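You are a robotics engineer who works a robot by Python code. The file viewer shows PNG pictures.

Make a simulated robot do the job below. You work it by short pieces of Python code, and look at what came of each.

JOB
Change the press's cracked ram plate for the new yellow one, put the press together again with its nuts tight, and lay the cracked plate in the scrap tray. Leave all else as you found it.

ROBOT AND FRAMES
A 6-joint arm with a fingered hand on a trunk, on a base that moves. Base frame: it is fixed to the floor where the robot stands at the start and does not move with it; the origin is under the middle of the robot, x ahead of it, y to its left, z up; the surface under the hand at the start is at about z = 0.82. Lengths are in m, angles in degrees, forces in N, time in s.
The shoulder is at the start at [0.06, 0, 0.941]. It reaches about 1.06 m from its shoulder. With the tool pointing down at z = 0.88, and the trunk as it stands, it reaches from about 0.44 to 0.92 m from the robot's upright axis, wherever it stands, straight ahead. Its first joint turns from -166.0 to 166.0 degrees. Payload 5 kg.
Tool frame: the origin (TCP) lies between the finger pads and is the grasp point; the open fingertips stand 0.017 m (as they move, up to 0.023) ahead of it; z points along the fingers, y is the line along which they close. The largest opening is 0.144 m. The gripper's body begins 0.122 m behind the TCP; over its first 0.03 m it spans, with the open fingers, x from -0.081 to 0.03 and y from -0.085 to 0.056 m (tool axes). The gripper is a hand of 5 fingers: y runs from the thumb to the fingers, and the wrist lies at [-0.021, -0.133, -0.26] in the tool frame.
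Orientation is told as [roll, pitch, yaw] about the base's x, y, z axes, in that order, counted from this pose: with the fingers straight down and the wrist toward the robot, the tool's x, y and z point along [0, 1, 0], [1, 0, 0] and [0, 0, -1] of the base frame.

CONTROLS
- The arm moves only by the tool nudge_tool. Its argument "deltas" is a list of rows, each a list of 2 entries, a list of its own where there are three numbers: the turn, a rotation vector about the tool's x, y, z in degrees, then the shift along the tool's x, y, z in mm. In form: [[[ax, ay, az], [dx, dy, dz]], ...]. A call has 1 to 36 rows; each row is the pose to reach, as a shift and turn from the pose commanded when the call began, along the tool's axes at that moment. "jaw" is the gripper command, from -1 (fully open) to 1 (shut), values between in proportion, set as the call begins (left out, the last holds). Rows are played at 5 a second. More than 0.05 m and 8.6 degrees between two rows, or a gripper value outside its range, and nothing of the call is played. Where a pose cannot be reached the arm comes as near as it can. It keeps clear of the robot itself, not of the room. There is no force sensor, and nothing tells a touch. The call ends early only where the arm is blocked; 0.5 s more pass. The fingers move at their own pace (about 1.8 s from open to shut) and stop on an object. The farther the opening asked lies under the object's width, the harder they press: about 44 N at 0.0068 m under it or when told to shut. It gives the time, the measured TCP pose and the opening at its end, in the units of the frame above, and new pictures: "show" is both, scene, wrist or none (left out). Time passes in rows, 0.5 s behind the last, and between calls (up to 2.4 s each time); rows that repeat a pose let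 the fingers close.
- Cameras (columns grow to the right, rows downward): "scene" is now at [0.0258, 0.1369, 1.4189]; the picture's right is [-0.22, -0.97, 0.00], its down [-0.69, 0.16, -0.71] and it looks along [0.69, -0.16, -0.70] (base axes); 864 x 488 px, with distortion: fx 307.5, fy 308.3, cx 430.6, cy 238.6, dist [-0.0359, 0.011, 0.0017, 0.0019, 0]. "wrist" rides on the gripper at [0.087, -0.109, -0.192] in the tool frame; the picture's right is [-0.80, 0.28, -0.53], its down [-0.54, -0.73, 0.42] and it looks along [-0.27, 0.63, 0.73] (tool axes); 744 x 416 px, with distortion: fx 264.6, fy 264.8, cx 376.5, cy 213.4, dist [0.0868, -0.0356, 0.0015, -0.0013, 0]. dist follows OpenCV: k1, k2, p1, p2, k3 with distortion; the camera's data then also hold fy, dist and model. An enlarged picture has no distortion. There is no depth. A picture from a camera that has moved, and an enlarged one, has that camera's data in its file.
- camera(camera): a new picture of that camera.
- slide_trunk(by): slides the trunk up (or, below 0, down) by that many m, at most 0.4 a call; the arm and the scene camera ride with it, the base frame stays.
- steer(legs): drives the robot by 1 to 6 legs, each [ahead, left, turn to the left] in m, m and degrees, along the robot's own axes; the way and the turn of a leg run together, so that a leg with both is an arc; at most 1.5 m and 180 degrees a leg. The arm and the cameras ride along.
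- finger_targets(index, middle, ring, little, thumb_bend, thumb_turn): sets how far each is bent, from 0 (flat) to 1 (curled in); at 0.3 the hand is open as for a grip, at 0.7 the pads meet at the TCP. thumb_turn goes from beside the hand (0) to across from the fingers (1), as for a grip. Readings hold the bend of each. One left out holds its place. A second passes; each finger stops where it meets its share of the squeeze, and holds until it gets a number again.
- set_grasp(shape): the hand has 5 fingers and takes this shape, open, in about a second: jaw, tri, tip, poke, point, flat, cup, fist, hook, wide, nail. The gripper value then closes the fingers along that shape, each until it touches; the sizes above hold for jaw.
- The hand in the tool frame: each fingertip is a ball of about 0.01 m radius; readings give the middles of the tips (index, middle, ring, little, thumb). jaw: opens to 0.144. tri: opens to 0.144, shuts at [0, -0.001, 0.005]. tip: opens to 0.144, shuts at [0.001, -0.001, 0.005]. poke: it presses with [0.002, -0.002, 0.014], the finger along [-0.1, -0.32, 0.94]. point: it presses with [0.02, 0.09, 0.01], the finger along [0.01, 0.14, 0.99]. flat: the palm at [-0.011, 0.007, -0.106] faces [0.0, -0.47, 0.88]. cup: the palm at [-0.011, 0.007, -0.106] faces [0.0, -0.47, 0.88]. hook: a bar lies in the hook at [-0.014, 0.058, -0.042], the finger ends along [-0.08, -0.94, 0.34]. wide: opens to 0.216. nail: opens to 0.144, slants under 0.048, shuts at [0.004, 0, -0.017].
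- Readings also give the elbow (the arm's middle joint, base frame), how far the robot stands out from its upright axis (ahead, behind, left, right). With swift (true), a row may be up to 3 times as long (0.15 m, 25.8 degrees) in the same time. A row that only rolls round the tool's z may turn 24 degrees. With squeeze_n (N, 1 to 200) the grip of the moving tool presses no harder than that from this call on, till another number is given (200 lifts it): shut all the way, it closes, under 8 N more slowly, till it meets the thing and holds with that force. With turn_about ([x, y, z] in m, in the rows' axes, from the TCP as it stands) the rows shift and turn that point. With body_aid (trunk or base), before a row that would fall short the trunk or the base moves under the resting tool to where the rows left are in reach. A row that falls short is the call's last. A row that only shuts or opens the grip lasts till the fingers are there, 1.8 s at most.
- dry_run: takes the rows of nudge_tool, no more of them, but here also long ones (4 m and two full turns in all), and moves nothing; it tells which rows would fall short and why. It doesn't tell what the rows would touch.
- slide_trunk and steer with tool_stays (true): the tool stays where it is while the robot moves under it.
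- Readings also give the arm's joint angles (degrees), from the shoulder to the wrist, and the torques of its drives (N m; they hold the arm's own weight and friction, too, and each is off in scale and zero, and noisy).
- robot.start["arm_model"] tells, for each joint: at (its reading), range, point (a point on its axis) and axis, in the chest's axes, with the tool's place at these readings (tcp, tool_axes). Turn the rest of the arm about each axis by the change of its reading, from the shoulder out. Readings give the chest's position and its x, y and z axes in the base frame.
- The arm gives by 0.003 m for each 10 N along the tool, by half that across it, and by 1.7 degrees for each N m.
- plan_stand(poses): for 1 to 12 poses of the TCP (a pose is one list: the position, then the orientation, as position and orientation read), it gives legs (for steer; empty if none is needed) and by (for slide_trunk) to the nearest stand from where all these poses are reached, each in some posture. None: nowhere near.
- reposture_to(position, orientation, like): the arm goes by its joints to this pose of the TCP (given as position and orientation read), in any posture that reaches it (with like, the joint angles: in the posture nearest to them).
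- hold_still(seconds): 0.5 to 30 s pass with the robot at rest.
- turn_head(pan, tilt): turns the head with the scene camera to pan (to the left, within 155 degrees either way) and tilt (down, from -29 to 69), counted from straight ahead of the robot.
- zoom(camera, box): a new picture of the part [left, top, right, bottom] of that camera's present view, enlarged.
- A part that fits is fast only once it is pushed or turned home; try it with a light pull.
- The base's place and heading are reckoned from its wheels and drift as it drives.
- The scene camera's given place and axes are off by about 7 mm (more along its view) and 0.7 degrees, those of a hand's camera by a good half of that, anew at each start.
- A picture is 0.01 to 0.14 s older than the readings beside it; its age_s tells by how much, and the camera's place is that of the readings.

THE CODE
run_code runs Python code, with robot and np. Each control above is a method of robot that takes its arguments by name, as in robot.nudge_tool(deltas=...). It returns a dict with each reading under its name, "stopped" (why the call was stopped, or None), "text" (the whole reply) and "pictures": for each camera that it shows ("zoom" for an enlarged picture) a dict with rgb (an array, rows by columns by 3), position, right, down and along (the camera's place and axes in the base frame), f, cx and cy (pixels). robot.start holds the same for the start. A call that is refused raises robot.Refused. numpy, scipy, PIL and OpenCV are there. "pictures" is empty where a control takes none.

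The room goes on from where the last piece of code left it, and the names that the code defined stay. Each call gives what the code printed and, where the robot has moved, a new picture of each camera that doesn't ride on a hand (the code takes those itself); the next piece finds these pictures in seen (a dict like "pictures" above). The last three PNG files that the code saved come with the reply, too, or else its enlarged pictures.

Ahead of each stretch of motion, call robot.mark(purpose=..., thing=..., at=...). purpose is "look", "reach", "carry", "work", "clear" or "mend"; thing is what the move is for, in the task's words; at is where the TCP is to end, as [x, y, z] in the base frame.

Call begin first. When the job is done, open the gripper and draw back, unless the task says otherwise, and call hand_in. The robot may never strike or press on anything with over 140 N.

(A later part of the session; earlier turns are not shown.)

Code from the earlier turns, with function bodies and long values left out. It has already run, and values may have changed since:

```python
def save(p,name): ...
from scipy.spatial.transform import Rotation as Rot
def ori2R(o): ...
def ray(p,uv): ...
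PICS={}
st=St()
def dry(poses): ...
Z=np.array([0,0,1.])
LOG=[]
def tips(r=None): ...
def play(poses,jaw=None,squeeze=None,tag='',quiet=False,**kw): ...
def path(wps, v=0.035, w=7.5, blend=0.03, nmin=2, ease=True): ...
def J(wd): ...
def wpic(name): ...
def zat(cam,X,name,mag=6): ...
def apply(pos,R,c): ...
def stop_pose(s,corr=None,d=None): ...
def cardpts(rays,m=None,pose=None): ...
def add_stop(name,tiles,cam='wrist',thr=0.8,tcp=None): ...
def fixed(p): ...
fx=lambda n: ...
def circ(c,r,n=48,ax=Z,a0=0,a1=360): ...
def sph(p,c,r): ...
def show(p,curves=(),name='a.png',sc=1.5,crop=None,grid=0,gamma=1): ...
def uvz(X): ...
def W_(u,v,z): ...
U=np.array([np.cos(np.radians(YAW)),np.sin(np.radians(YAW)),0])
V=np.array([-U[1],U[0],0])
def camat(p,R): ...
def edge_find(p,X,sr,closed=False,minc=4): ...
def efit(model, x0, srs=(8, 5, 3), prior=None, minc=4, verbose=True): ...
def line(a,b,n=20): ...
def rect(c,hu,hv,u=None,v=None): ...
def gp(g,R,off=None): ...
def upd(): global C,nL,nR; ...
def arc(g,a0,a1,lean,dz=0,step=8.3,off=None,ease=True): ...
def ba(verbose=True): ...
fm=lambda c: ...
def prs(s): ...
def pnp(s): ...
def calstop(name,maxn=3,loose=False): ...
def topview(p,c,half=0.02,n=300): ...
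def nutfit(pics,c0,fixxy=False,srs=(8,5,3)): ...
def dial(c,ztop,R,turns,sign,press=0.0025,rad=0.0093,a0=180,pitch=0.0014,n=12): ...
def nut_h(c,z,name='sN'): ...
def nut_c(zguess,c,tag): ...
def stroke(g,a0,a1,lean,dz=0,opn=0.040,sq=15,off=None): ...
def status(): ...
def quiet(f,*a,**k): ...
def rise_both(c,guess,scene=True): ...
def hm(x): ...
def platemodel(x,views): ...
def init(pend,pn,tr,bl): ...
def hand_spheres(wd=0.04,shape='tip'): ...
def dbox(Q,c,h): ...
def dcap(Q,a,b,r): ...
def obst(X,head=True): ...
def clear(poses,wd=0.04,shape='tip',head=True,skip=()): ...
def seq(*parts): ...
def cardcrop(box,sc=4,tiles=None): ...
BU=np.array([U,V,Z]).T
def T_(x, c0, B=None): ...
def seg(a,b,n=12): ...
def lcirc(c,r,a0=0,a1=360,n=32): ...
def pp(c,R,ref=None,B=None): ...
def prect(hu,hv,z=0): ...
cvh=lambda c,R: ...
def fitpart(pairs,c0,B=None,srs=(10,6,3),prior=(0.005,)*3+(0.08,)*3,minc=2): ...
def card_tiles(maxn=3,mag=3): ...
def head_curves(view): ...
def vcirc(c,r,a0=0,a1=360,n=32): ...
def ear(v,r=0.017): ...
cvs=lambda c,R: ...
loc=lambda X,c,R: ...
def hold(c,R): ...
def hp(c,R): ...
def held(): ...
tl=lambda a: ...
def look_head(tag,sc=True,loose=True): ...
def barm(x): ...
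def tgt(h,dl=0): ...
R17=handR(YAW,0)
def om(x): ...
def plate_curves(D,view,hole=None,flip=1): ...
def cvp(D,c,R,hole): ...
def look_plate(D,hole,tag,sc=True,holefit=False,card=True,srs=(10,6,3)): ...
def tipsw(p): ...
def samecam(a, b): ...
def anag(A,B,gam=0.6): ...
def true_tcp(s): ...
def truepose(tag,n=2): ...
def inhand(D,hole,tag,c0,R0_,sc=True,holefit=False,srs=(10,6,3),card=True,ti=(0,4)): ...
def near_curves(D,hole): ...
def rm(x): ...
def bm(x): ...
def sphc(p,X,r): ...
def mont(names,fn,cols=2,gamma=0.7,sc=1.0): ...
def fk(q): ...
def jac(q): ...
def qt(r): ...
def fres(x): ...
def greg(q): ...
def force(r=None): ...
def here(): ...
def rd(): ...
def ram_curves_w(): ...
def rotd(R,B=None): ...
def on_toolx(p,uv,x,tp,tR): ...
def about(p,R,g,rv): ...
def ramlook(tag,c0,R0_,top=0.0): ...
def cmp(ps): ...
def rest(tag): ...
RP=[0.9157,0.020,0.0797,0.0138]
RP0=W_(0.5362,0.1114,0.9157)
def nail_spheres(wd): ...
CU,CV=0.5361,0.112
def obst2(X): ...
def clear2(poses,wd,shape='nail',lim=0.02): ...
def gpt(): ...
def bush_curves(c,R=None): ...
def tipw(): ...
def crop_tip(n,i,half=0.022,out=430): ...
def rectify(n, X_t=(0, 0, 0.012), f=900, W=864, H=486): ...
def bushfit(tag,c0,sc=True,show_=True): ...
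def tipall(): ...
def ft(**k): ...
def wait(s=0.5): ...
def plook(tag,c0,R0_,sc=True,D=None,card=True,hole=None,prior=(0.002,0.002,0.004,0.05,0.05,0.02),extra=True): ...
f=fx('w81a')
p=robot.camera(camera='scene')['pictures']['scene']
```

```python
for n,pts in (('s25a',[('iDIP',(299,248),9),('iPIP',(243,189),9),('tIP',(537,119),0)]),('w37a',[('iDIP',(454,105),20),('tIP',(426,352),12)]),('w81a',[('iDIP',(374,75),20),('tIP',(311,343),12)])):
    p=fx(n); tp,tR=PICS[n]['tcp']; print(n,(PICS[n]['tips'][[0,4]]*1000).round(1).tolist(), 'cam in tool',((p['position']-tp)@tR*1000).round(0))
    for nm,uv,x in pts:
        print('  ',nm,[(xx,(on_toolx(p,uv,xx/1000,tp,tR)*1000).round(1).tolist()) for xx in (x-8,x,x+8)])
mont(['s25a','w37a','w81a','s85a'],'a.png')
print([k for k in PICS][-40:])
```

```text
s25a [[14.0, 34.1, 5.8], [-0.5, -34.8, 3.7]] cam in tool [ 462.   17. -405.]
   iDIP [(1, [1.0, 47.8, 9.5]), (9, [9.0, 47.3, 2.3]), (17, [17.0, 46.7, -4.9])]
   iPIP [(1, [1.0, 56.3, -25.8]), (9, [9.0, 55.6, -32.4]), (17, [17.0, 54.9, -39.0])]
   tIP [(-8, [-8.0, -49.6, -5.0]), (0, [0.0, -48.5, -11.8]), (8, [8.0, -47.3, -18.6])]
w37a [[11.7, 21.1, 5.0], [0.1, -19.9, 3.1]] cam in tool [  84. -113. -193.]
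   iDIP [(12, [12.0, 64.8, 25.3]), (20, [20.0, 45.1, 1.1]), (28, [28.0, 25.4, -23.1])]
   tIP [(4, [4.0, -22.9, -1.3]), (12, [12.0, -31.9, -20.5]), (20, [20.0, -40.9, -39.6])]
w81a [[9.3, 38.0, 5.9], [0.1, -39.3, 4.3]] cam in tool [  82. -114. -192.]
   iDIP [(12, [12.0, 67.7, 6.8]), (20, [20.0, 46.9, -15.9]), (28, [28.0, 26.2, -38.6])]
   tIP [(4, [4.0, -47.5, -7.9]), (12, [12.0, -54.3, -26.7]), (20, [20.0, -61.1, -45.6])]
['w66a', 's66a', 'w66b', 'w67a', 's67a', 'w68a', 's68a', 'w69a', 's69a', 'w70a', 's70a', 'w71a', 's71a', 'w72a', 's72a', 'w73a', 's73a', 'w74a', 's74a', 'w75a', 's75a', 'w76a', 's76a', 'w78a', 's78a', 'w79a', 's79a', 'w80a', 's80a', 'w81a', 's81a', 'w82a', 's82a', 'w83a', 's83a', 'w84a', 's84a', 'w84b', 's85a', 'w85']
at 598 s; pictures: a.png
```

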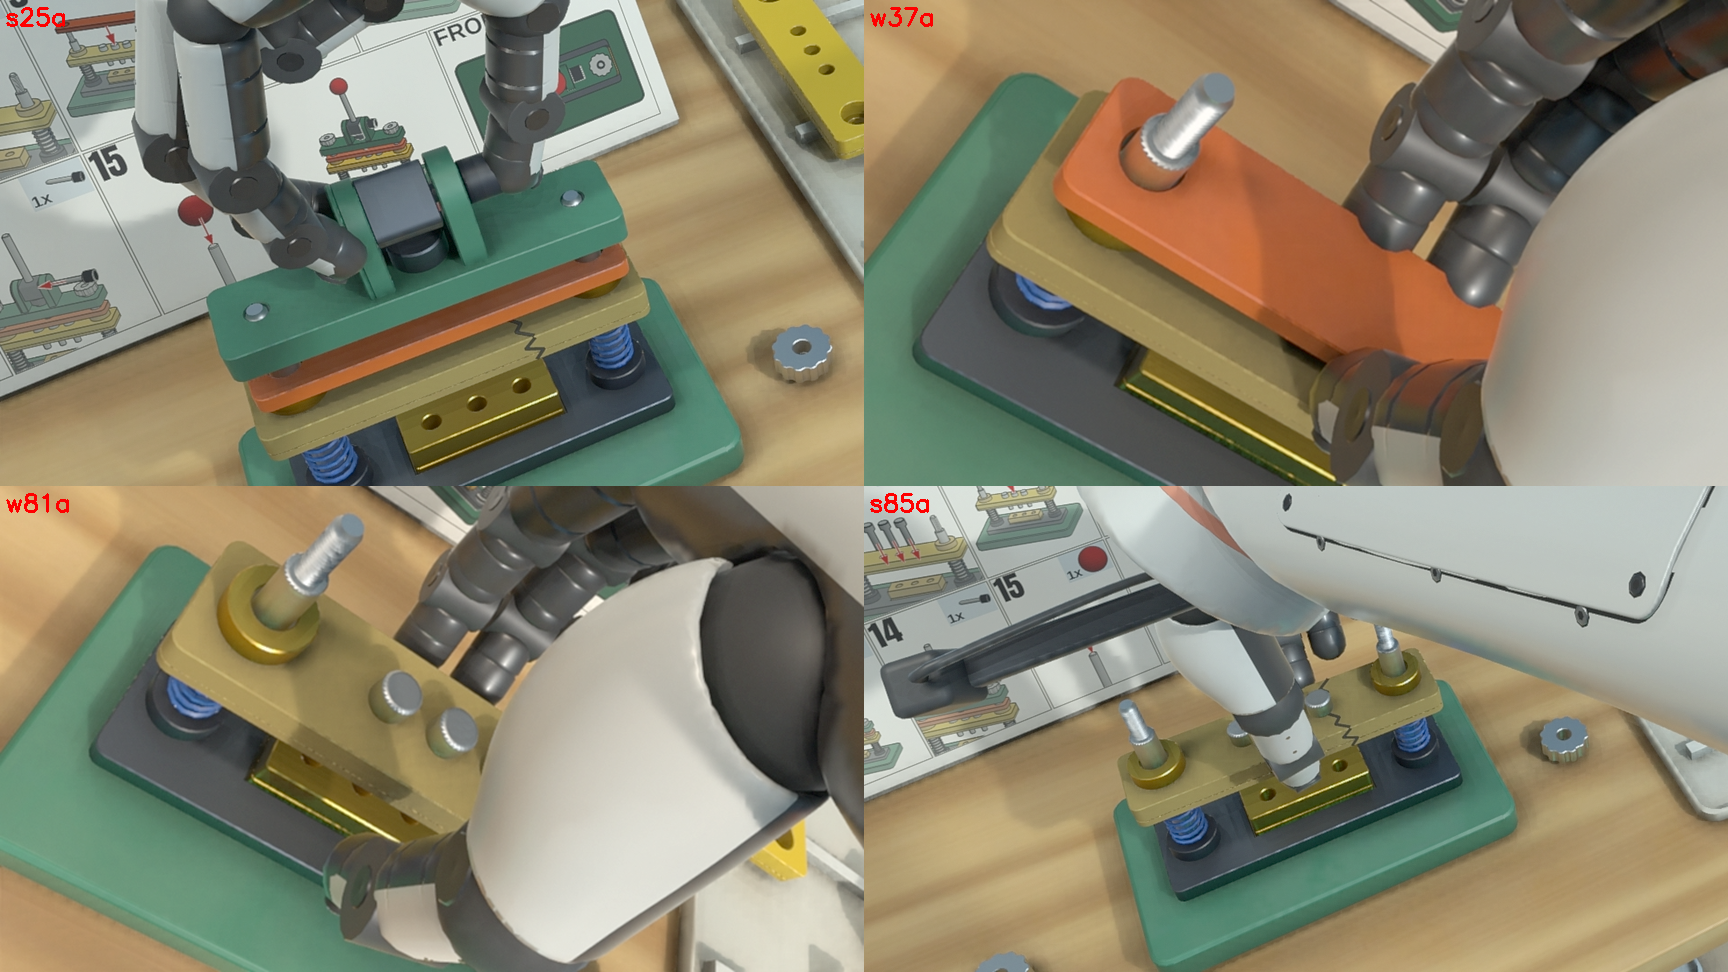

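```python
for i,e in enumerate(LOG[:-62]):
    r=e['r']
    try:
        t=np.array(r['fingertips'])*1000
        mp=np.array(r['position']); mR=ori2R(r['orientation'])
        if r['clock']>255 or i%6==0: print('%.1f %s c %s d %s I %s M %s T %s %s'%(r['clock'],r.get('shape'),(uvz(e['cp'])*1000).round(0),(uvz(mp-e['cp'])*1000).round(1),t[0].round(1),t[1,1:].round(0),t[4].round(1),force(r)[6:].split('M')[0]))
    except Exception as ex_: print('err',ex_)
```

```text
0.0 jaw c [ 513. -165. 1013.] d [0. 0. 0.] I [ 9.1 80.7  5.2] M [82.  7.] T [ -0.2 -83.    3.2] [-0.9 -0.2  0.2] 
12.0 tip c [538.  49. 973.] d [-1.  -1.2 -0.4] I [ 0.6 22.3  5.4] M [ -4. -83.] T [  0.  -21.    3.7] [-4.2 -4.7  0.4] 
35.7 tip c [538.  49. 974.] d [-0.6 -1.7 -0.4] I [ 2.4 20.8  6.5] M [ -4. -84.] T [  1.1 -20.5   4.4] [ 8.8 -1.9 -5. ] 
57.4 tip c [535.  49. 975.] d [-2.7  1.1  0.3] I [ 0.4 31.2  6.5] M [ -6. -67.] T [  0.6 -31.7   3.5] [-0.7  0.9  0. ] 
81.0 tip c [535.  49. 976.] d [ 0.4 -0.2 -0.5] I [ 0.7 29.9  5.6] M [ -6. -68.] T [  0.  -32.4   4.7] [-0.   1.1 -0.2] 
101.3 tip c [537.  49. 981.] d [ 0.3 -1.4 -2.8] I [-0.6 20.5  5. ] M [ -3. -84.] T [ -0.5 -21.8   4.2] [  5.   -4.4 -13.1] 
124.6 tip c [537.  49. 980.] d [ 2.1 -1.  -1.8] I [ 0.3 22.1  5.7] M [ -3. -83.] T [  0.2 -21.5   2.7] [ 5.  -0.6 -8. ] 
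142.2 tip c [539. 184. 993.] d [-0.2  0.1 -0.4] I [ 0.2 29.9  4.5] M [ -5. -66.] T [  0.5 -31.8   4.1] [ 1.1 -0.1 -3.2] 
168.5 tip c [534. 175. 972.] d [-4.4  3.1  3.2] I [ 1.  21.4  5.1] M [ -3. -81.] T [  3.2 -19.8   4. ] [-18.8   2.    9.6] 
196.4 tip c [534. 175. 972.] d [-5.9  1.4  1.6] I [-0.1 22.   4.5] M [ -3. -83.] T [  2.  -20.2   4.1] [-15.2   1.3   5.7] 
225.7 tip c [534. 175. 973.] d [-4.8  1.4  0.9] I [ 0.9 22.2  4.9] M [ -5. -79.] T [  1.7 -17.9   4.1] [-10.8   4.4   6.3] 
250.9 tip c [534. 175. 974.] d [ 0.2  0.1 -1.9] I [ 0.4 20.   4.7] M [ -3. -83.] T [ -0.3 -18.9   2.5] [-2.2 -0.9 -0.1] 
255.5 tip c [539. 175. 974.] d [ 0.8 -0.4 -1.4] I [-0.3 31.1  6.4] M [ -5. -68.] T [ -0.9 -30.5   5.1] [-0.5  0.7 -1.5] 
259.6 tip c [534. 175. 974.] d [ 0.2 -0.2 -1.6] I [-0.7 22.9  6.2] M [ -3. -83.] T [  0.3 -21.3   3.9] [ 9.  1. -0.] 
263.7 tip c [539. 175. 974.] d [-1.3 -0.9 -1.1] I [-0.1 30.5  6.4] M [ -6. -68.] T [ -0.4 -30.6   3.9] [ 0.2 -0.5 -2.5] 
267.5 tip c [534. 175. 975.] d [-0.4 -1.4 -1.3] I [ 1.5 21.5  7. ] M [ -4. -83.] T [ -0.5 -22.2   4.5] [ 7.4  2.  -0.5] 
271.7 tip c [539. 175. 974.] d [-1.3 -1.1  0.6] I [-0.1 30.6  5.9] M [ -5. -69.] T [  0.  -30.7   3.8] [ 0.2  0.1 -3. ] 
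275.7 tip c [534. 175. 975.] d [ 0.6 -0.9 -2.1] I [-0.2 21.7  5.9] M [ -3. -83.] T [ -1.  -20.6   4.2] [ 6.2 -1.   1.2] 
279.8 tip c [539. 175. 975.] d [-2.4 -0.7 -3.1] I [ 0.6 31.6  5.7] M [ -6. -69.] T [ -0.2 -31.1   4.2] [ 0.4 -0.6 -2.5] 
284.0 tip c [534. 175. 975.] d [ 1.1 -0.5 -2.3] I [ 0.6 21.3  6.4] M [ -4. -83.] T [  0. -20.   3.] [ 5.9 -0.2 -1.6] 
288.1 tip c [539. 175. 975.] d [-0.1 -0.1 -1.9] I [ 0.7 29.4  6.8] M [ -4. -67.] T [  0.5 -30.5   4.8] [-0.2 -1.1 -3.2] 
292.1 tip c [534. 175. 978.] d [ 0.2 -0.7 -2.8] I [ 1.4 22.9  5.4] M [ -4. -84.] T [  1.  -20.9   3.7] [ 1.  -2.7 -6.5] 
296.4 tip c [539. 175. 975.] d [ 0.2 -0.  -1.6] I [ 0.7 31.1  6.7] M [ -5. -67.] T [  0.8 -32.1   4.2] [-1.5  1.  -1.1] 
301.1 tip c [534. 175. 978.] d [-2.1  0.1 -0.7] I [ 0.2 20.6  5.5] M [ -3. -83.] T [  0.2 -20.    4. ] [-2.6  0.8  1.9] 
304.8 tip c [518. 282. 836.] d [0.3 0.5 0.4] I [ 0.2 20.6  5.5] M [ -3. -83.] T [  0.2 -20.    4. ] [-2.5 -1.6  2.4] 
305.1 tip c [518. 282. 834.] d [0.2 0.5 2.1] I [ 0.2 18.9  5.2] M [ -3. -83.] T [ -0.1 -21.1   4.3] [-4.2 -3.5 11.3] 
306.6 tip c [518. 282. 834.] d [ 0.6 -0.5  1.5] I [ 0.  34.9  5.1] M [ -5. -68.] T [ -0.4 -33.3   4.2] [-4.2 -1.4  9.3] 
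311.7 tip c [ 536.   52. 1015.] d [ 1.3  0.5 -1.1] I [-0.5 31.7  6.1] M [ -6. -68.] T [  0.5 -33.3   3.8] [-0.4 -0.6  0.2] 
312.6 tri c [ 536.   52. 1015.] d [ 1.4  0.7 -1.2] I [11.  76.8  6.5] M [78.  6.] T [ -0.2 -80.1   3.9] [-0.1 -0.3  0. ] 
319.7 tri c [536.  86. 954.] d [ 0.3 -1.4 -1.2] I [11.7 37.6  5.6] M [38.  6.] T [ -0.1 -39.    4.3] [ 0.8  0.4 -1.4] 
322.0 tri c [536.  86. 954.] d [-0.8 -0.1 -2.3] I [12.4 28.1  5.5] M [28.  5.] T [ -0.3 -26.7   5.2] [ 0.1 -0.2 -2.9] 
323.3 tri c [536.  86. 967.] d [-0.6  1.2 -3.7] I [11.9 24.5  4.3] M [24.  5.] T [  0.3 -23.    2.8] [ -0.8   1.5 -13.2] 
324.6 tri c [536.  86. 953.] d [ 0.8 -0.5  5.3] I [13.2 23.8  5.2] M [25.  6.] T [  0.3 -23.    2.8] [ 1.8  0.5 10.7] 
332.3 tri c [536.  86. 957.] d [-0.8 -2.3 -0.4] I [12.1 33.7  5.1] M [33.  6.] T [ -0.2 -32.8   3.4] [ 0.2 -0.8 -0.6] 
336.7 tri c [ 535.  104. 1037.] d [-0.7 -1.3  0.2] I [12.9 34.8  6.4] M [35.  6.] T [  0.4 -37.2   5.6] [ 0.3  0.5 -0.7] 
339.2 tri c [540. 103. 989.] d [-0.1 -0.8  0. ] I [11.6 46.6  6. ] M [47.  6.] T [  0.  -48.2   5.3] [-0.8  0.4 -0.8] 
344.3 tri c [540. 103. 989.] d [ 0.8 -0.7 -1.4] I [12.3 35.2  5.7] M [35.  7.] T [ -0.5 -34.8   3.7] [-1.  3. -5.] 
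348.8 tri c [538. 102. 999.] d [ 0.7 -0.1 -3.8] I [14.  34.1  5.8] M [34.  6.] T [ -0.5 -34.8   3.7] [  0.2   1.1 -16.1] 
359.5 tri c [ 538.  102. 1035.] d [ 1.  -0.1 -5.4] I [12.2 34.5  5.6] M [34.  6.] T [  1.4 -34.8   5. ] [  0.    0.1 -14.1] 
369.6 tri c [ 591. -298.  923.] d [-0.   0.3 -5.9] I [12.  33.7  5.9] M [34.  6.] T [ -0.3 -35.    5.4] [ -0.3   0.2 -15.9] 
374.6 tri c [ 586. -292.  905.] d [-1.  -0.8 -4.3] I [13.  34.   5.9] M [34.  6.] T [ -0.6 -36.    4.9] [  0.3   0.9 -15.9] 
380.7 tri c [ 587. -291.  896.] d [ 0.1 -1.1 -3.7] I [13.  34.   5.9] M [34.  6.] T [ -0.6 -36.    4.9] [ -1.2  -0.1 -15.8] 
385.4 tri c [ 587. -291.  888.] d [ 2.  -1.2 -2.1] I [13.  34.   5.9] M [34.  6.] T [ -0.6 -36.    4.9] [-2.7  0.2 -2.2] 
390.2 tri c [ 587. -291.  886.] d [ 0.2 -1.3 -1. ] I [12.3 46.8  5.3] M [47.  6.] T [  0.5 -49.1   3.6] [ 0.1  0.6 -2.4] 
391.4 tri c [ 587. -291.  931.] d [-0.4  0.1  0.5] I [12.3 46.8  5.3] M [47.  6.] T [  0.5 -49.1   3.6] [ 0.4 -0.1 -1.5] 
395.5 tri c [537. 111. 978.] d [ 0.4 -1.9 -1.3] I [13.8 32.7  6.8] M [32.  5.] T [ -0.7 -34.3   4.9] [-1.   0.2  1. ] 
397.0 tri c [537. 111. 934.] d [-1.  -0.3 -0.2] I [13.8 32.7  6.8] M [32.  5.] T [ -0.7 -34.3   4.9] [ 0.5  0.6 -0.5] 
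398.5 tri c [537. 111. 934.] d [-0.8 -0.3  0.2] I [12.  20.7  5.4] M [22.  5.] T [ -0.9 -21.    4.3] [ 0.8  0.3 -0.1] 
399.8 tri c [537. 111. 947.] d [-1.5 -0.6  0.7] I [11.   9.6  4.4] M [8. 4.] T [ 1.3 -0.1 -0.6] [ 0.9 -0.3  0.8] 
402.1 tri c [538. 112. 930.] d [-1.9 -0.2  0.7] I [11.9 31.9  6.5] M [32.  4.] T [  0.5 -32.8   3.9] [-0.3  0.3 -0. ] 
403.4 tri c [538. 112. 930.] d [-0.5 -1.5  0.6] I [11.7 22.5  5. ] M [23.  5.] T [  0.3 -21.3   3.4] [-0.1 -0.9 10.8] 
405.4 tri c [538. 112. 943.] d [-0.5  0.6  0.2] I [11.7 16.8  4.5] M [19.  5.] T [ -0.5 -14.4   1.8] [ 4.1 -1.5 -2.5] 
407.6 tri c [537. 112. 926.] d [-1.9 -0.1 -2.1] I [12.2 32.3  6. ] M [32.  5.] T [  0.4 -34.6   3.7] [ 0.4 -0.3 -0.7] 
408.7 tri c [537. 112. 926.] d [-1.4  0.1  0.5] I [11.6 26.2  5.3] M [26.  5.] T [ -0.2 -25.6   4.2] [2.  0.5 1.5] 
410.0 tri c [538. 112. 928.] d [-1.6 -1.3  1.5] I [11.7 21.1  5. ] M [21.  4.] T [  0.1 -19.9   3.1] [-0.3 -0.3  5.4] 
412.1 tri c [538. 112. 932.] d [-1.1 -0.8  1. ] I [12.4 19.   4.8] M [20.  5.] T [  1.  -20.4   3.2] [ 0.3 -0.3  0.2] 
413.0 tri c [538. 112. 936.] d [-1.3 -0.4 -0.5] I [12.4 19.   4.8] M [20.  5.] T [ -0.5 -19.5   2.9] [ 0.5  0.1 -4. ] 
414.0 tri c [539. 112. 942.] d [-1.5 -1.1 -1.2] I [12.  20.   5.1] M [20.  5.] T [ -0.3 -19.7   3.9] [ 0.7 -2.4 -3.7] 
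415.0 tri c [539. 112. 934.] d [-1.7 -0.6 -0.7] I [11.9 19.3  5.3] M [20.  5.] T [  0.8 -21.1   3.9] [-2.  -1.4  2. ] 
417.4 tri c [539. 112. 954.] d [-2.  -0.8  0.8] I [11.6 32.1  4.5] M [32.  5.] T [ -0.6 -33.2   3.2] [ 0.  -0.5 -0. ] 
418.3 nail c [539. 112. 954.] d [-1.9 -0.7  0.5] I [ 0.2 78.9  5.5] M [ -5. -64.] T [ -0.3 -81.8   2.9] [ 0.2 -0.2  0. ] 
421.5 nail c [539. 112. 954.] d [-1.9 -0.7  0.5] I [  4.1  31.6 -16.5] M [ -5. -66.] T [  1.4 -33.3 -18.3] [ 0.1  0.2 -0.3] 
423.1 nail c [538. 109. 915.] d [-0.8  0.7 -1.1] I [  4.1  31.6 -16.5] M [ -5. -66.] T [  1.4 -33.3 -18.3] [ 1.2  0.2 -1.4] 
424.8 nail c [538. 109. 915.] d [-0.4  0.6 -1. ] I [  3.4  19.6 -17.2] M [ -6. -76.] T [  4.5 -20.7 -18.5] [ 2.7 -0.3 -1. ]
at 598 s; pictures: none, as the robot has not moved
```

```python
truepose('85')
Tt=st.tp+tips()@st.tR.T
print((np.array([uvz(t-RP0) for t in Tt])*1000).round(1))
w=fixed(zat('wrist',Tt[0],'w85a',5)); w2=fixed(zat('wrist',Tt[4],'w85b',5)); s=fixed(zat('scene',Tt[4],'s85b',8))
for p,n in ((w,'a.png'),(w2,'b.png'),(s,'c.png')):
    show(p,cvp(RP,RP0,BU,0.013)[:2]+[Tt[[0]],Tt[[1]],Tt[[4]]],n,sc=1.4,gamma=0.55)
for e in LOG[::9]: print(e['r'].get('shape'),e['r']['width'],round(1000*(e['r']['fingertips'][0][1]-e['r']['fingertips'][4][1]),1),end=' | ')
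```

```text
true-cmd uvz mm [-1.3  0.3  4.4] z 0.9186
[[ 28.1   8.2  -3.3]
 [ 28.2 -15.5  -2.2]
 [ 39.3 -38.2   4.1]
 [ 41.5 -60.1  21.4]
 [-28.4   0.5  -3.1]]
jaw 0.1433 163.7 | tip 0.0415 63.0 | tip 0.0401 62.9 | tip 0.0234 44.1 | tip 0.025 43.6 | tip 0.0412 63.3 | tip 0.0227 42.2 | tip 0.0386 61.9 | tip 0.0199 42.3 | tip 0.0494 68.2 | tri 0.0719 94.8 | tri 0.0744 95.9 | tri 0.0338 51.8 | nail 0.0421 64.9 | tri 0.0558 76.1 | tri 0.0283 29.4 | nail 0.0308 50.1 | tip 0.0712 90.0 | nail 0.016 40.1 | fingers 0.1041 118.8 | fingers 0.0433 56.4 |
at 604 s; pictures: a.png, b.png, c.png
```

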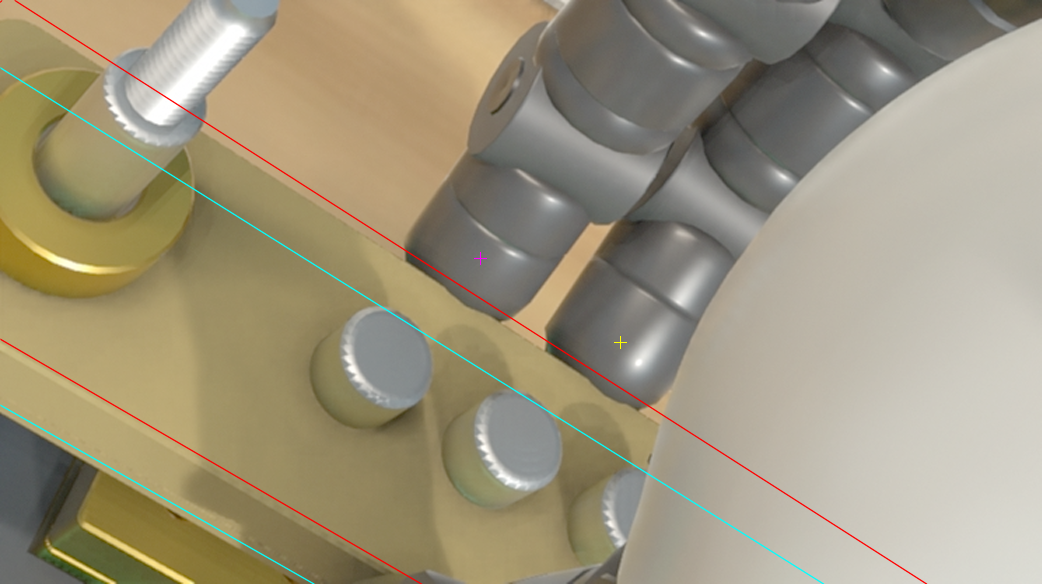

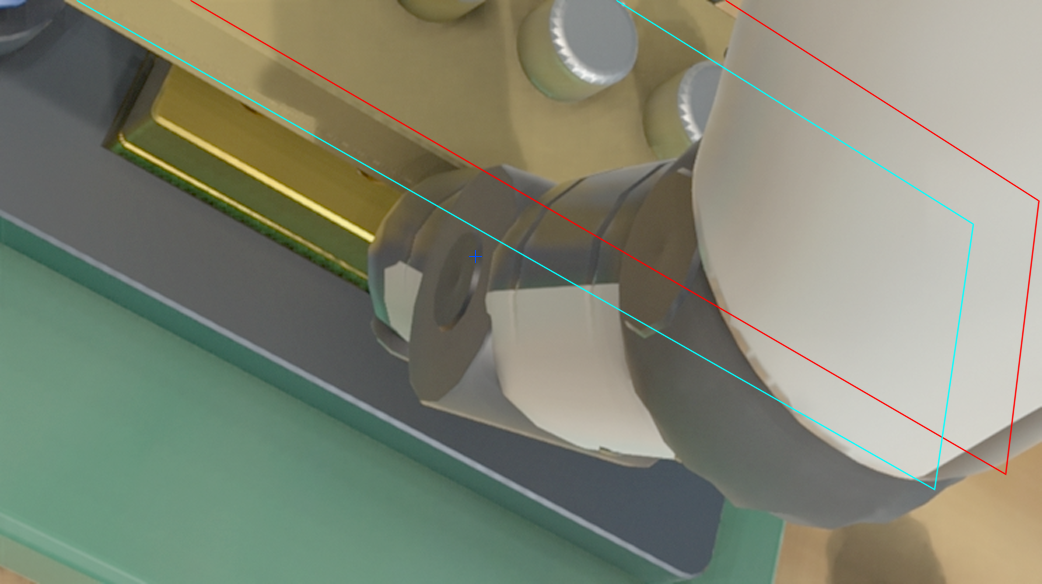

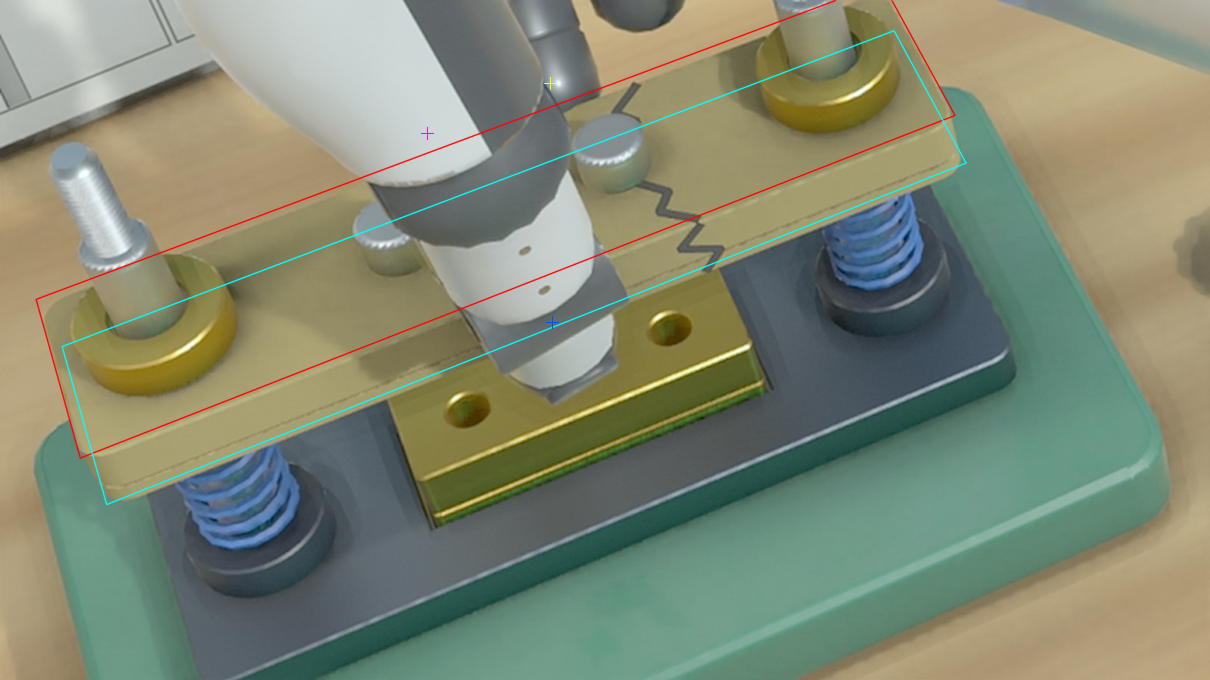

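```python
robot.mark(purpose='mend',thing='cracked ram plate',at=[float(x) for x in st.p+0.010*Z])
for k in range(4):
    play([(st.p+0.001*Z,st.R),(st.p+0.002*Z,st.R)],quiet=True)
    print('cz %.4f mz %.4f'%(st.p[2],st.mp[2]),st.r['bend'],(tips()[[0,1,4]]*1000).round(1).tolist(),force())
c,R=ramlook('86',RP0,BU)
```

```text
cz 0.9162 mz 0.9241 [0.6, 0.61, 0.54, 0.54, 0.61, 1.0] [[8.2, 26.2, 6.1], [-16.3, 26.1, 6.4], [-0.3, -29.4, 4.8]] F uvz [-1.2  0.2 18. ] M [0.03 0.02 0.1 ]
cz 0.9182 mz 0.9279 [0.62, 0.62, 0.54, 0.54, 0.62, 1.0] [[10.0, 24.3, 6.3], [-15.2, 23.9, 5.5], [-0.5, -26.0, 4.4]] F uvz [ 0.2  0.5 15.9] M [ 0.15 -0.07  0.15]
cz 0.9202 mz 0.9278 [0.62, 0.61, 0.54, 0.54, 0.62, 1.0] [[8.4, 24.9, 5.7], [-15.6, 25.8, 6.0], [0.0, -26.7, 4.8]] F uvz [-1.4  0.5 13.4] M [-0.05 -0.01 -0.05]
cz 0.9222 mz 0.9269 [0.62, 0.61, 0.54, 0.54, 0.62, 1.0] [[8.4, 24.9, 5.7], [-15.7, 24.1, 5.8], [0.0, -26.7, 4.8]] F uvz [-2.  -0.3 10.6] M [0.06 0.05 0.04]
true-cmd uvz mm [-1.5 -0.   3.7] z 0.9259
 hand rot [-0.11 -0.42  0.04]
fit: n 158 med|res| 0.69
 plate [536.7 109.6 916.6] [-0.72 -2.39 -0.39] tips on plate [[25.4, 10.7, 3.7], [-26.2, 1.9, 4.4]]
at 611 s; pictures: scene, w86a.png, a.png
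```

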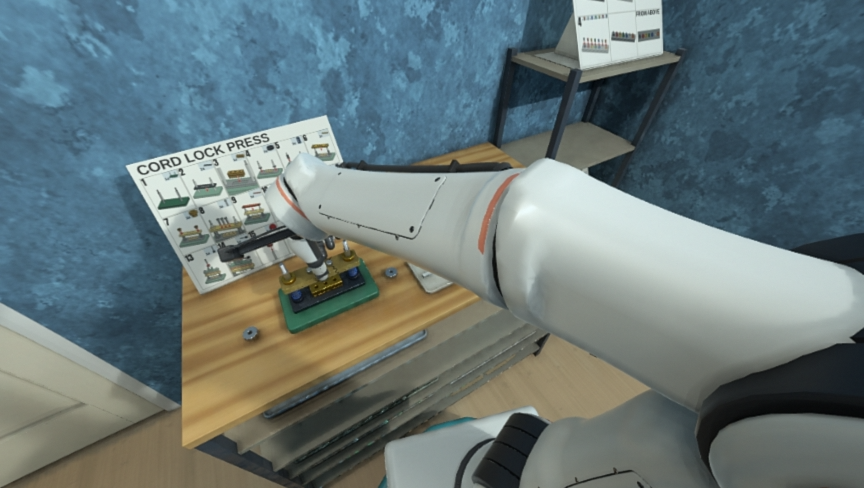

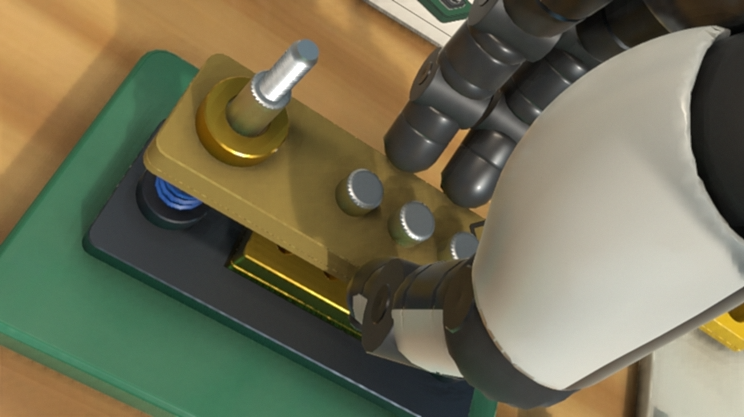

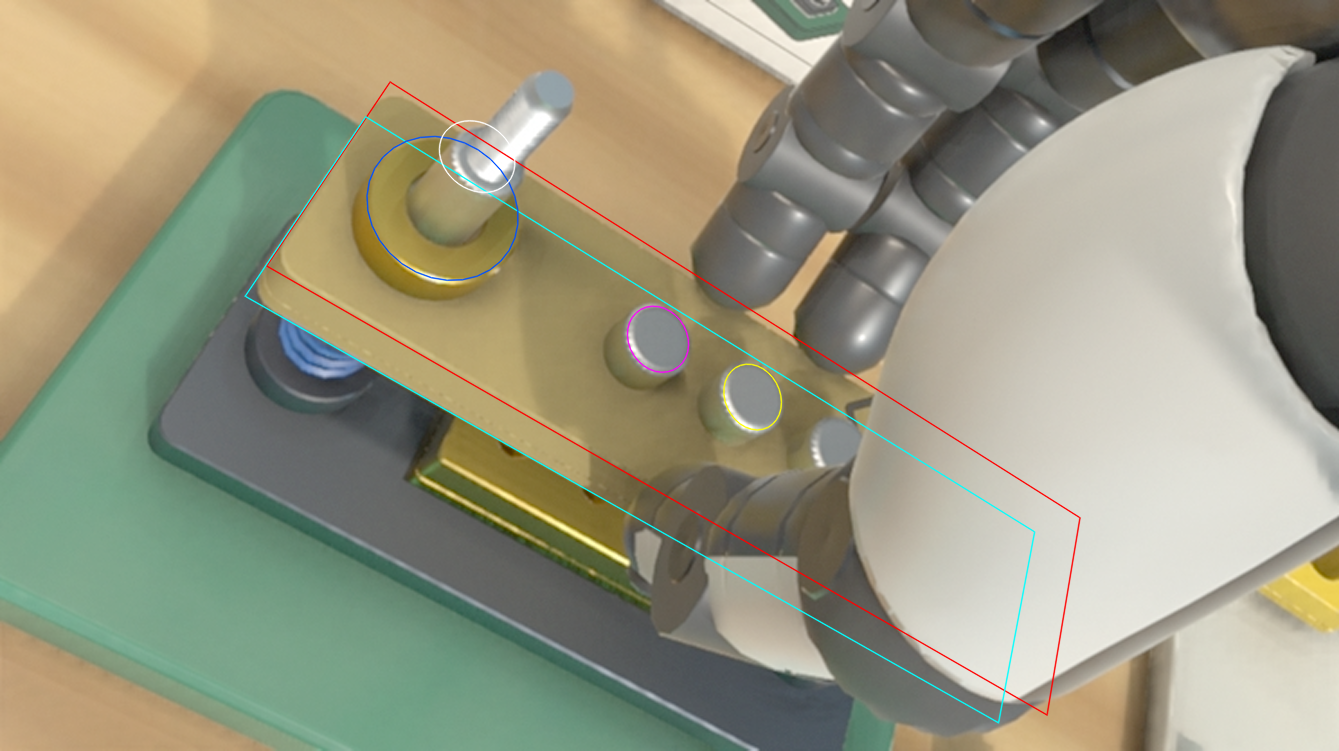

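```python
s=fx('s85b')
for px in ((467,409),(670,328)):
    o_,d_=ray(s,((px[0]+.5)/1.4-.5,(px[1]+.5)/1.4-.5)); t=(CU-o_@U)/(d_@U); print(uvz(o_+t*d_).round(4))
RC2=Rot.from_rotvec(np.radians(5)*U).as_matrix()@Rot.from_rotvec(np.radians(-5)*V).as_matrix()@R17
pC=W_(CU-0.0005+0.0015,CV+0.0055-0.0005,0.889)
Tn=np.array([[9,36,6],[-16,36,6],[-39,36.5,0.4],[-60.7,39,-17],[0,-37,4.4]])/1000
print((np.array([uvz(pC+RC2@t-RP0) for t in Tn])*1000).round(1))
rows=[here(),here()]+path([(pC+0.016*Z,RC2),(pC,RC2)],v=0.012,w=4,blend=0.005)
print(len(rows),dry(rows)[:300])
S,r=hand_spheres(0.052,'jaw'); X=pC+S@RC2.T; o=obst2(X); print({k:round(float((d-r).min())*1000) for k,d in o.items() if (d-r).min()<0.03})
```

```text
[0.5361 0.1314 0.8664]
[0.5361 0.0914 0.8662]
[[ 37.3  14.8 -28.7]
 [ 37.3 -10.1 -30.9]
 [ 37.3 -33.5 -27.3]
 [ 38.3 -56.6 -11.7]
 [-35.6   6.3 -34.3]]
7 every row is in reach
fingertips at the last pose, as now bent (base frame): [[0.5, 0.284, 0.886], [0.507, 0.261, 0.884], [0.527, 0.243, 0.889], [0.535, 0.221, 0.904], [0.454, 0.262, 0.882]]
{'stack': 3, 'studR': 23, 'postR': 25, 'punch': 29}
at 611 s; pictures: scene
```

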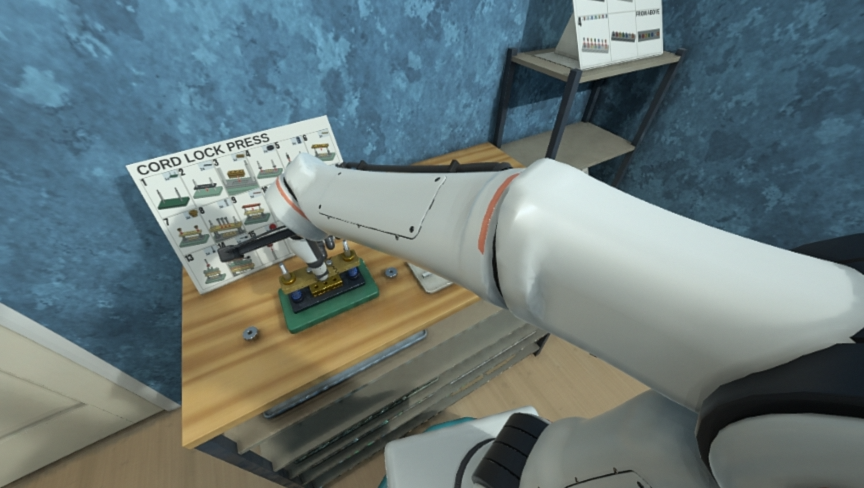

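```python
pC=W_(CU+0.001,CV+0.005,0.8905)
robot.mark(purpose='mend',thing='cracked ram plate',at=[float(x) for x in pC])
rows=[(st.p+0.002*Z,st.R)]*2+path([(pC+0.016*Z,RC2),(pC,RC2)],v=0.012,w=4,blend=0.005)
play(rows,jaw=J(0.052),squeeze=5); rd()
c,R=ramlook('87',RP0,BU)
print((np.array([uvz(st.tp+st.tR@t-RP0) for t in tips()])*1000).round(1), st.r['bend'])
s=fixed(zat('scene',RP0,'s87a',7))
```

```text
t 612.5 pos [0.4773, 0.2694, 0.8915] ori [4.8, -4.9, 16.2] w 0.052 | err mm [-2.1  0.5  1. ] deg [-0.23  0.02 -0.38] stopped: None
t 612 err [-2.1  0.5  1. ] w 0.0520 tips [[9.4, 36.0, 6.4], [-0.4, -38.0, 5.1]] F uvz [ 1.   0.5 -1.7] M [0.09 0.13 0.12]
true-cmd uvz mm [-2.5  0.4  1.3] z 0.8918
 hand rot [-0.23  0.11 -0.38]
fit: n 153 med|res| 0.5
 plate [536.8 111.3 915.2] [ 0.21 -0.69  0.75] tips on plate [[34.2, 14.9, -26.4], [-39.9, 7.0, -31.3]]
[[ 34.9  15.4 -26.4]
 [ 35.7  -9.2 -28.4]
 [ 36.6 -33.2 -24.2]
 [ 39.  -55.3  -8.6]
 [-39.    6.5 -32.2]] [0.55, 0.55, 0.54, 0.54, 0.56, 1.0]
at 612 s; pictures: scene, w87a.png, a.png, s87a.png
```

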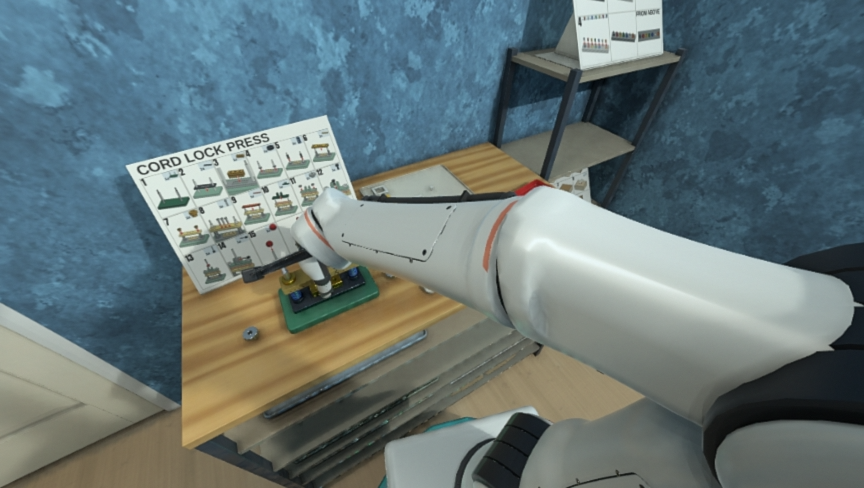

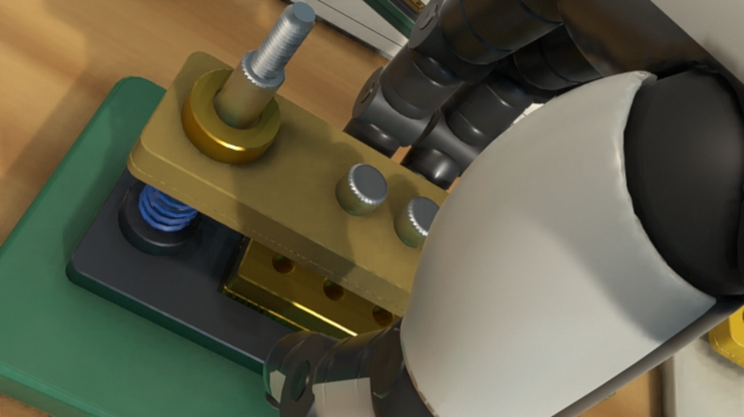

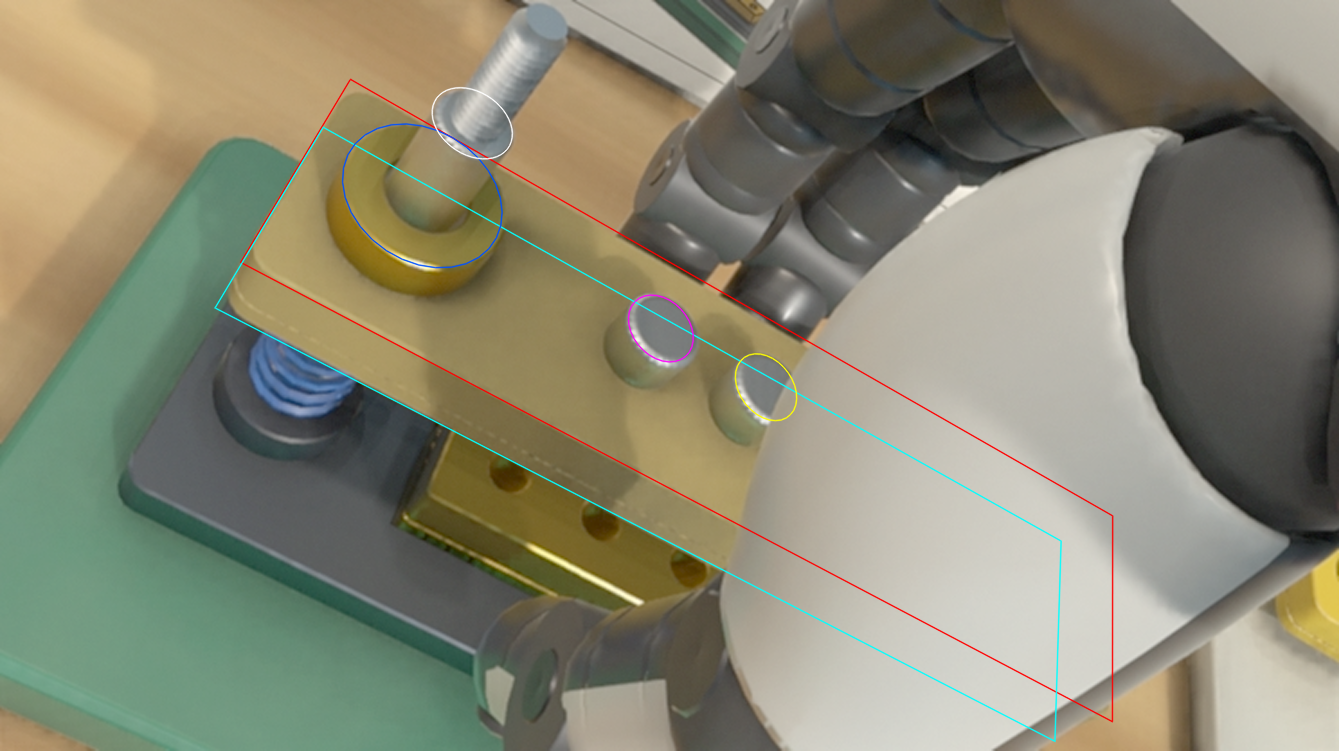

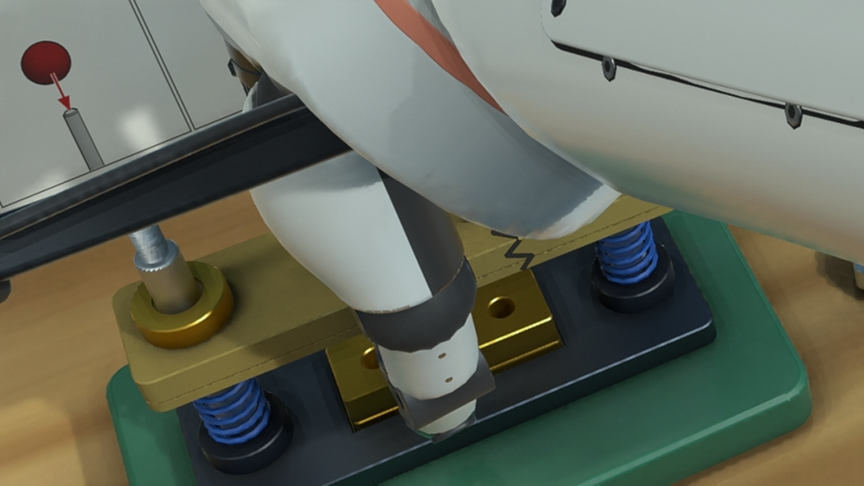

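```python
robot.mark(purpose='reach',thing='cracked ram plate',at=[float(x) for x in st.p])
def tipsrel(): return (np.array([uvz(st.tp+st.tR@t-RP0) for t in tips()])*1000).round(1)[[0,1,2,4]].tolist()
ft(index=0.66,middle=0.66,ring=0.65,thumb_bend=0.67); print(tipsrel())
```

```text
613.8 [0.59, 0.58, 0.58, 0.55, 0.64, 1.0] [[9.7, 30.4, 6.8], [-15.4, 29.7, 7.0], [2.2, -21.2, 4.3]] F uvz [-1.1  0.  -0.3] M [0.04 0.23 0.07]
[[29.4, 15.8, -27.3], [28.5, -9.2, -29.6], [29.0, -35.2, -26.8], [-22.3, 8.8, -29.8]]
at 614 s; pictures: scene
```

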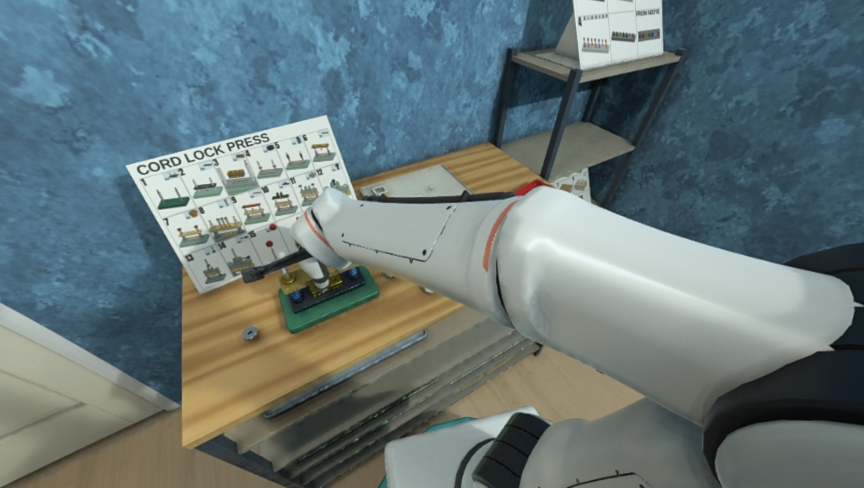

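```python
wait(1.0); print(tipsrel())
wait(0.7); print(tipsrel())
```

```text
614.8 [0.6, 0.61, 0.63, 0.55, 0.65, 1.0] [[9.0, 26.5, 7.0], [-15.5, 25.0, 7.1], [1.5, -16.5, 2.7]] F uvz [-4.9  0.1 -2.5] M [ 0.01  0.06 -0.11]
[[25.5, 15.2, -27.9], [23.8, -9.2, -30.1], [21.8, -33.7, -26.4], [-17.8, 7.9, -27.9]]
615.5 [0.6, 0.63, 0.63, 0.55, 0.67, 1.0] [[9.0, 26.5, 7.0], [-15.8, 20.3, 7.2], [0.7, -17.2, 4.7]] F uvz [-3.5  1.  -3.1] M [ 0.04  0.04 -0.01]
[[25.5, 15.2, -27.9], [19.2, -9.4, -30.6], [21.6, -34.4, -25.7], [-18.3, 7.3, -30.0]]
at 615 s; pictures: scene
```

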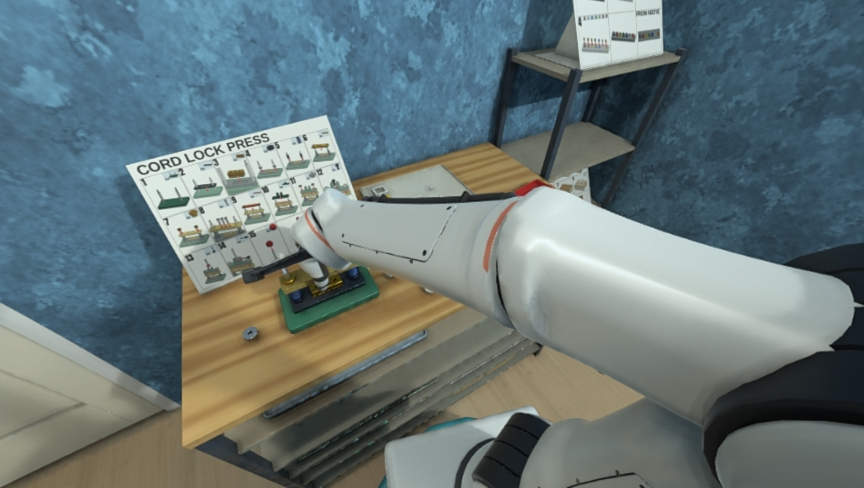

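```python
c,R=ramlook('88',RP0,BU); print(tipsrel())
w=fixed(zat('wrist',RP0+0.02*U+0.005*V,'w88b',6)); show(w,[],'b.png',sc=1.4,gamma=0.5)
```

```text
true-cmd uvz mm [-3.   0.7  0.8] z 0.8913
 hand rot [-0.24  0.11 -0.31]
fit: n 146 med|res| 0.64
 plate [536.8 111.3 915.4] [0.4  0.5  0.58] tips on plate [[24.8, 15.2, -27.9], [-19.1, 7.7, -30.4]]
[[25.0, 15.5, -28.3], [18.7, -9.1, -31.1], [21.2, -34.0, -26.2], [-18.8, 7.6, -30.5]]
at 615 s; pictures: a.png, w88b.png, b.png
```

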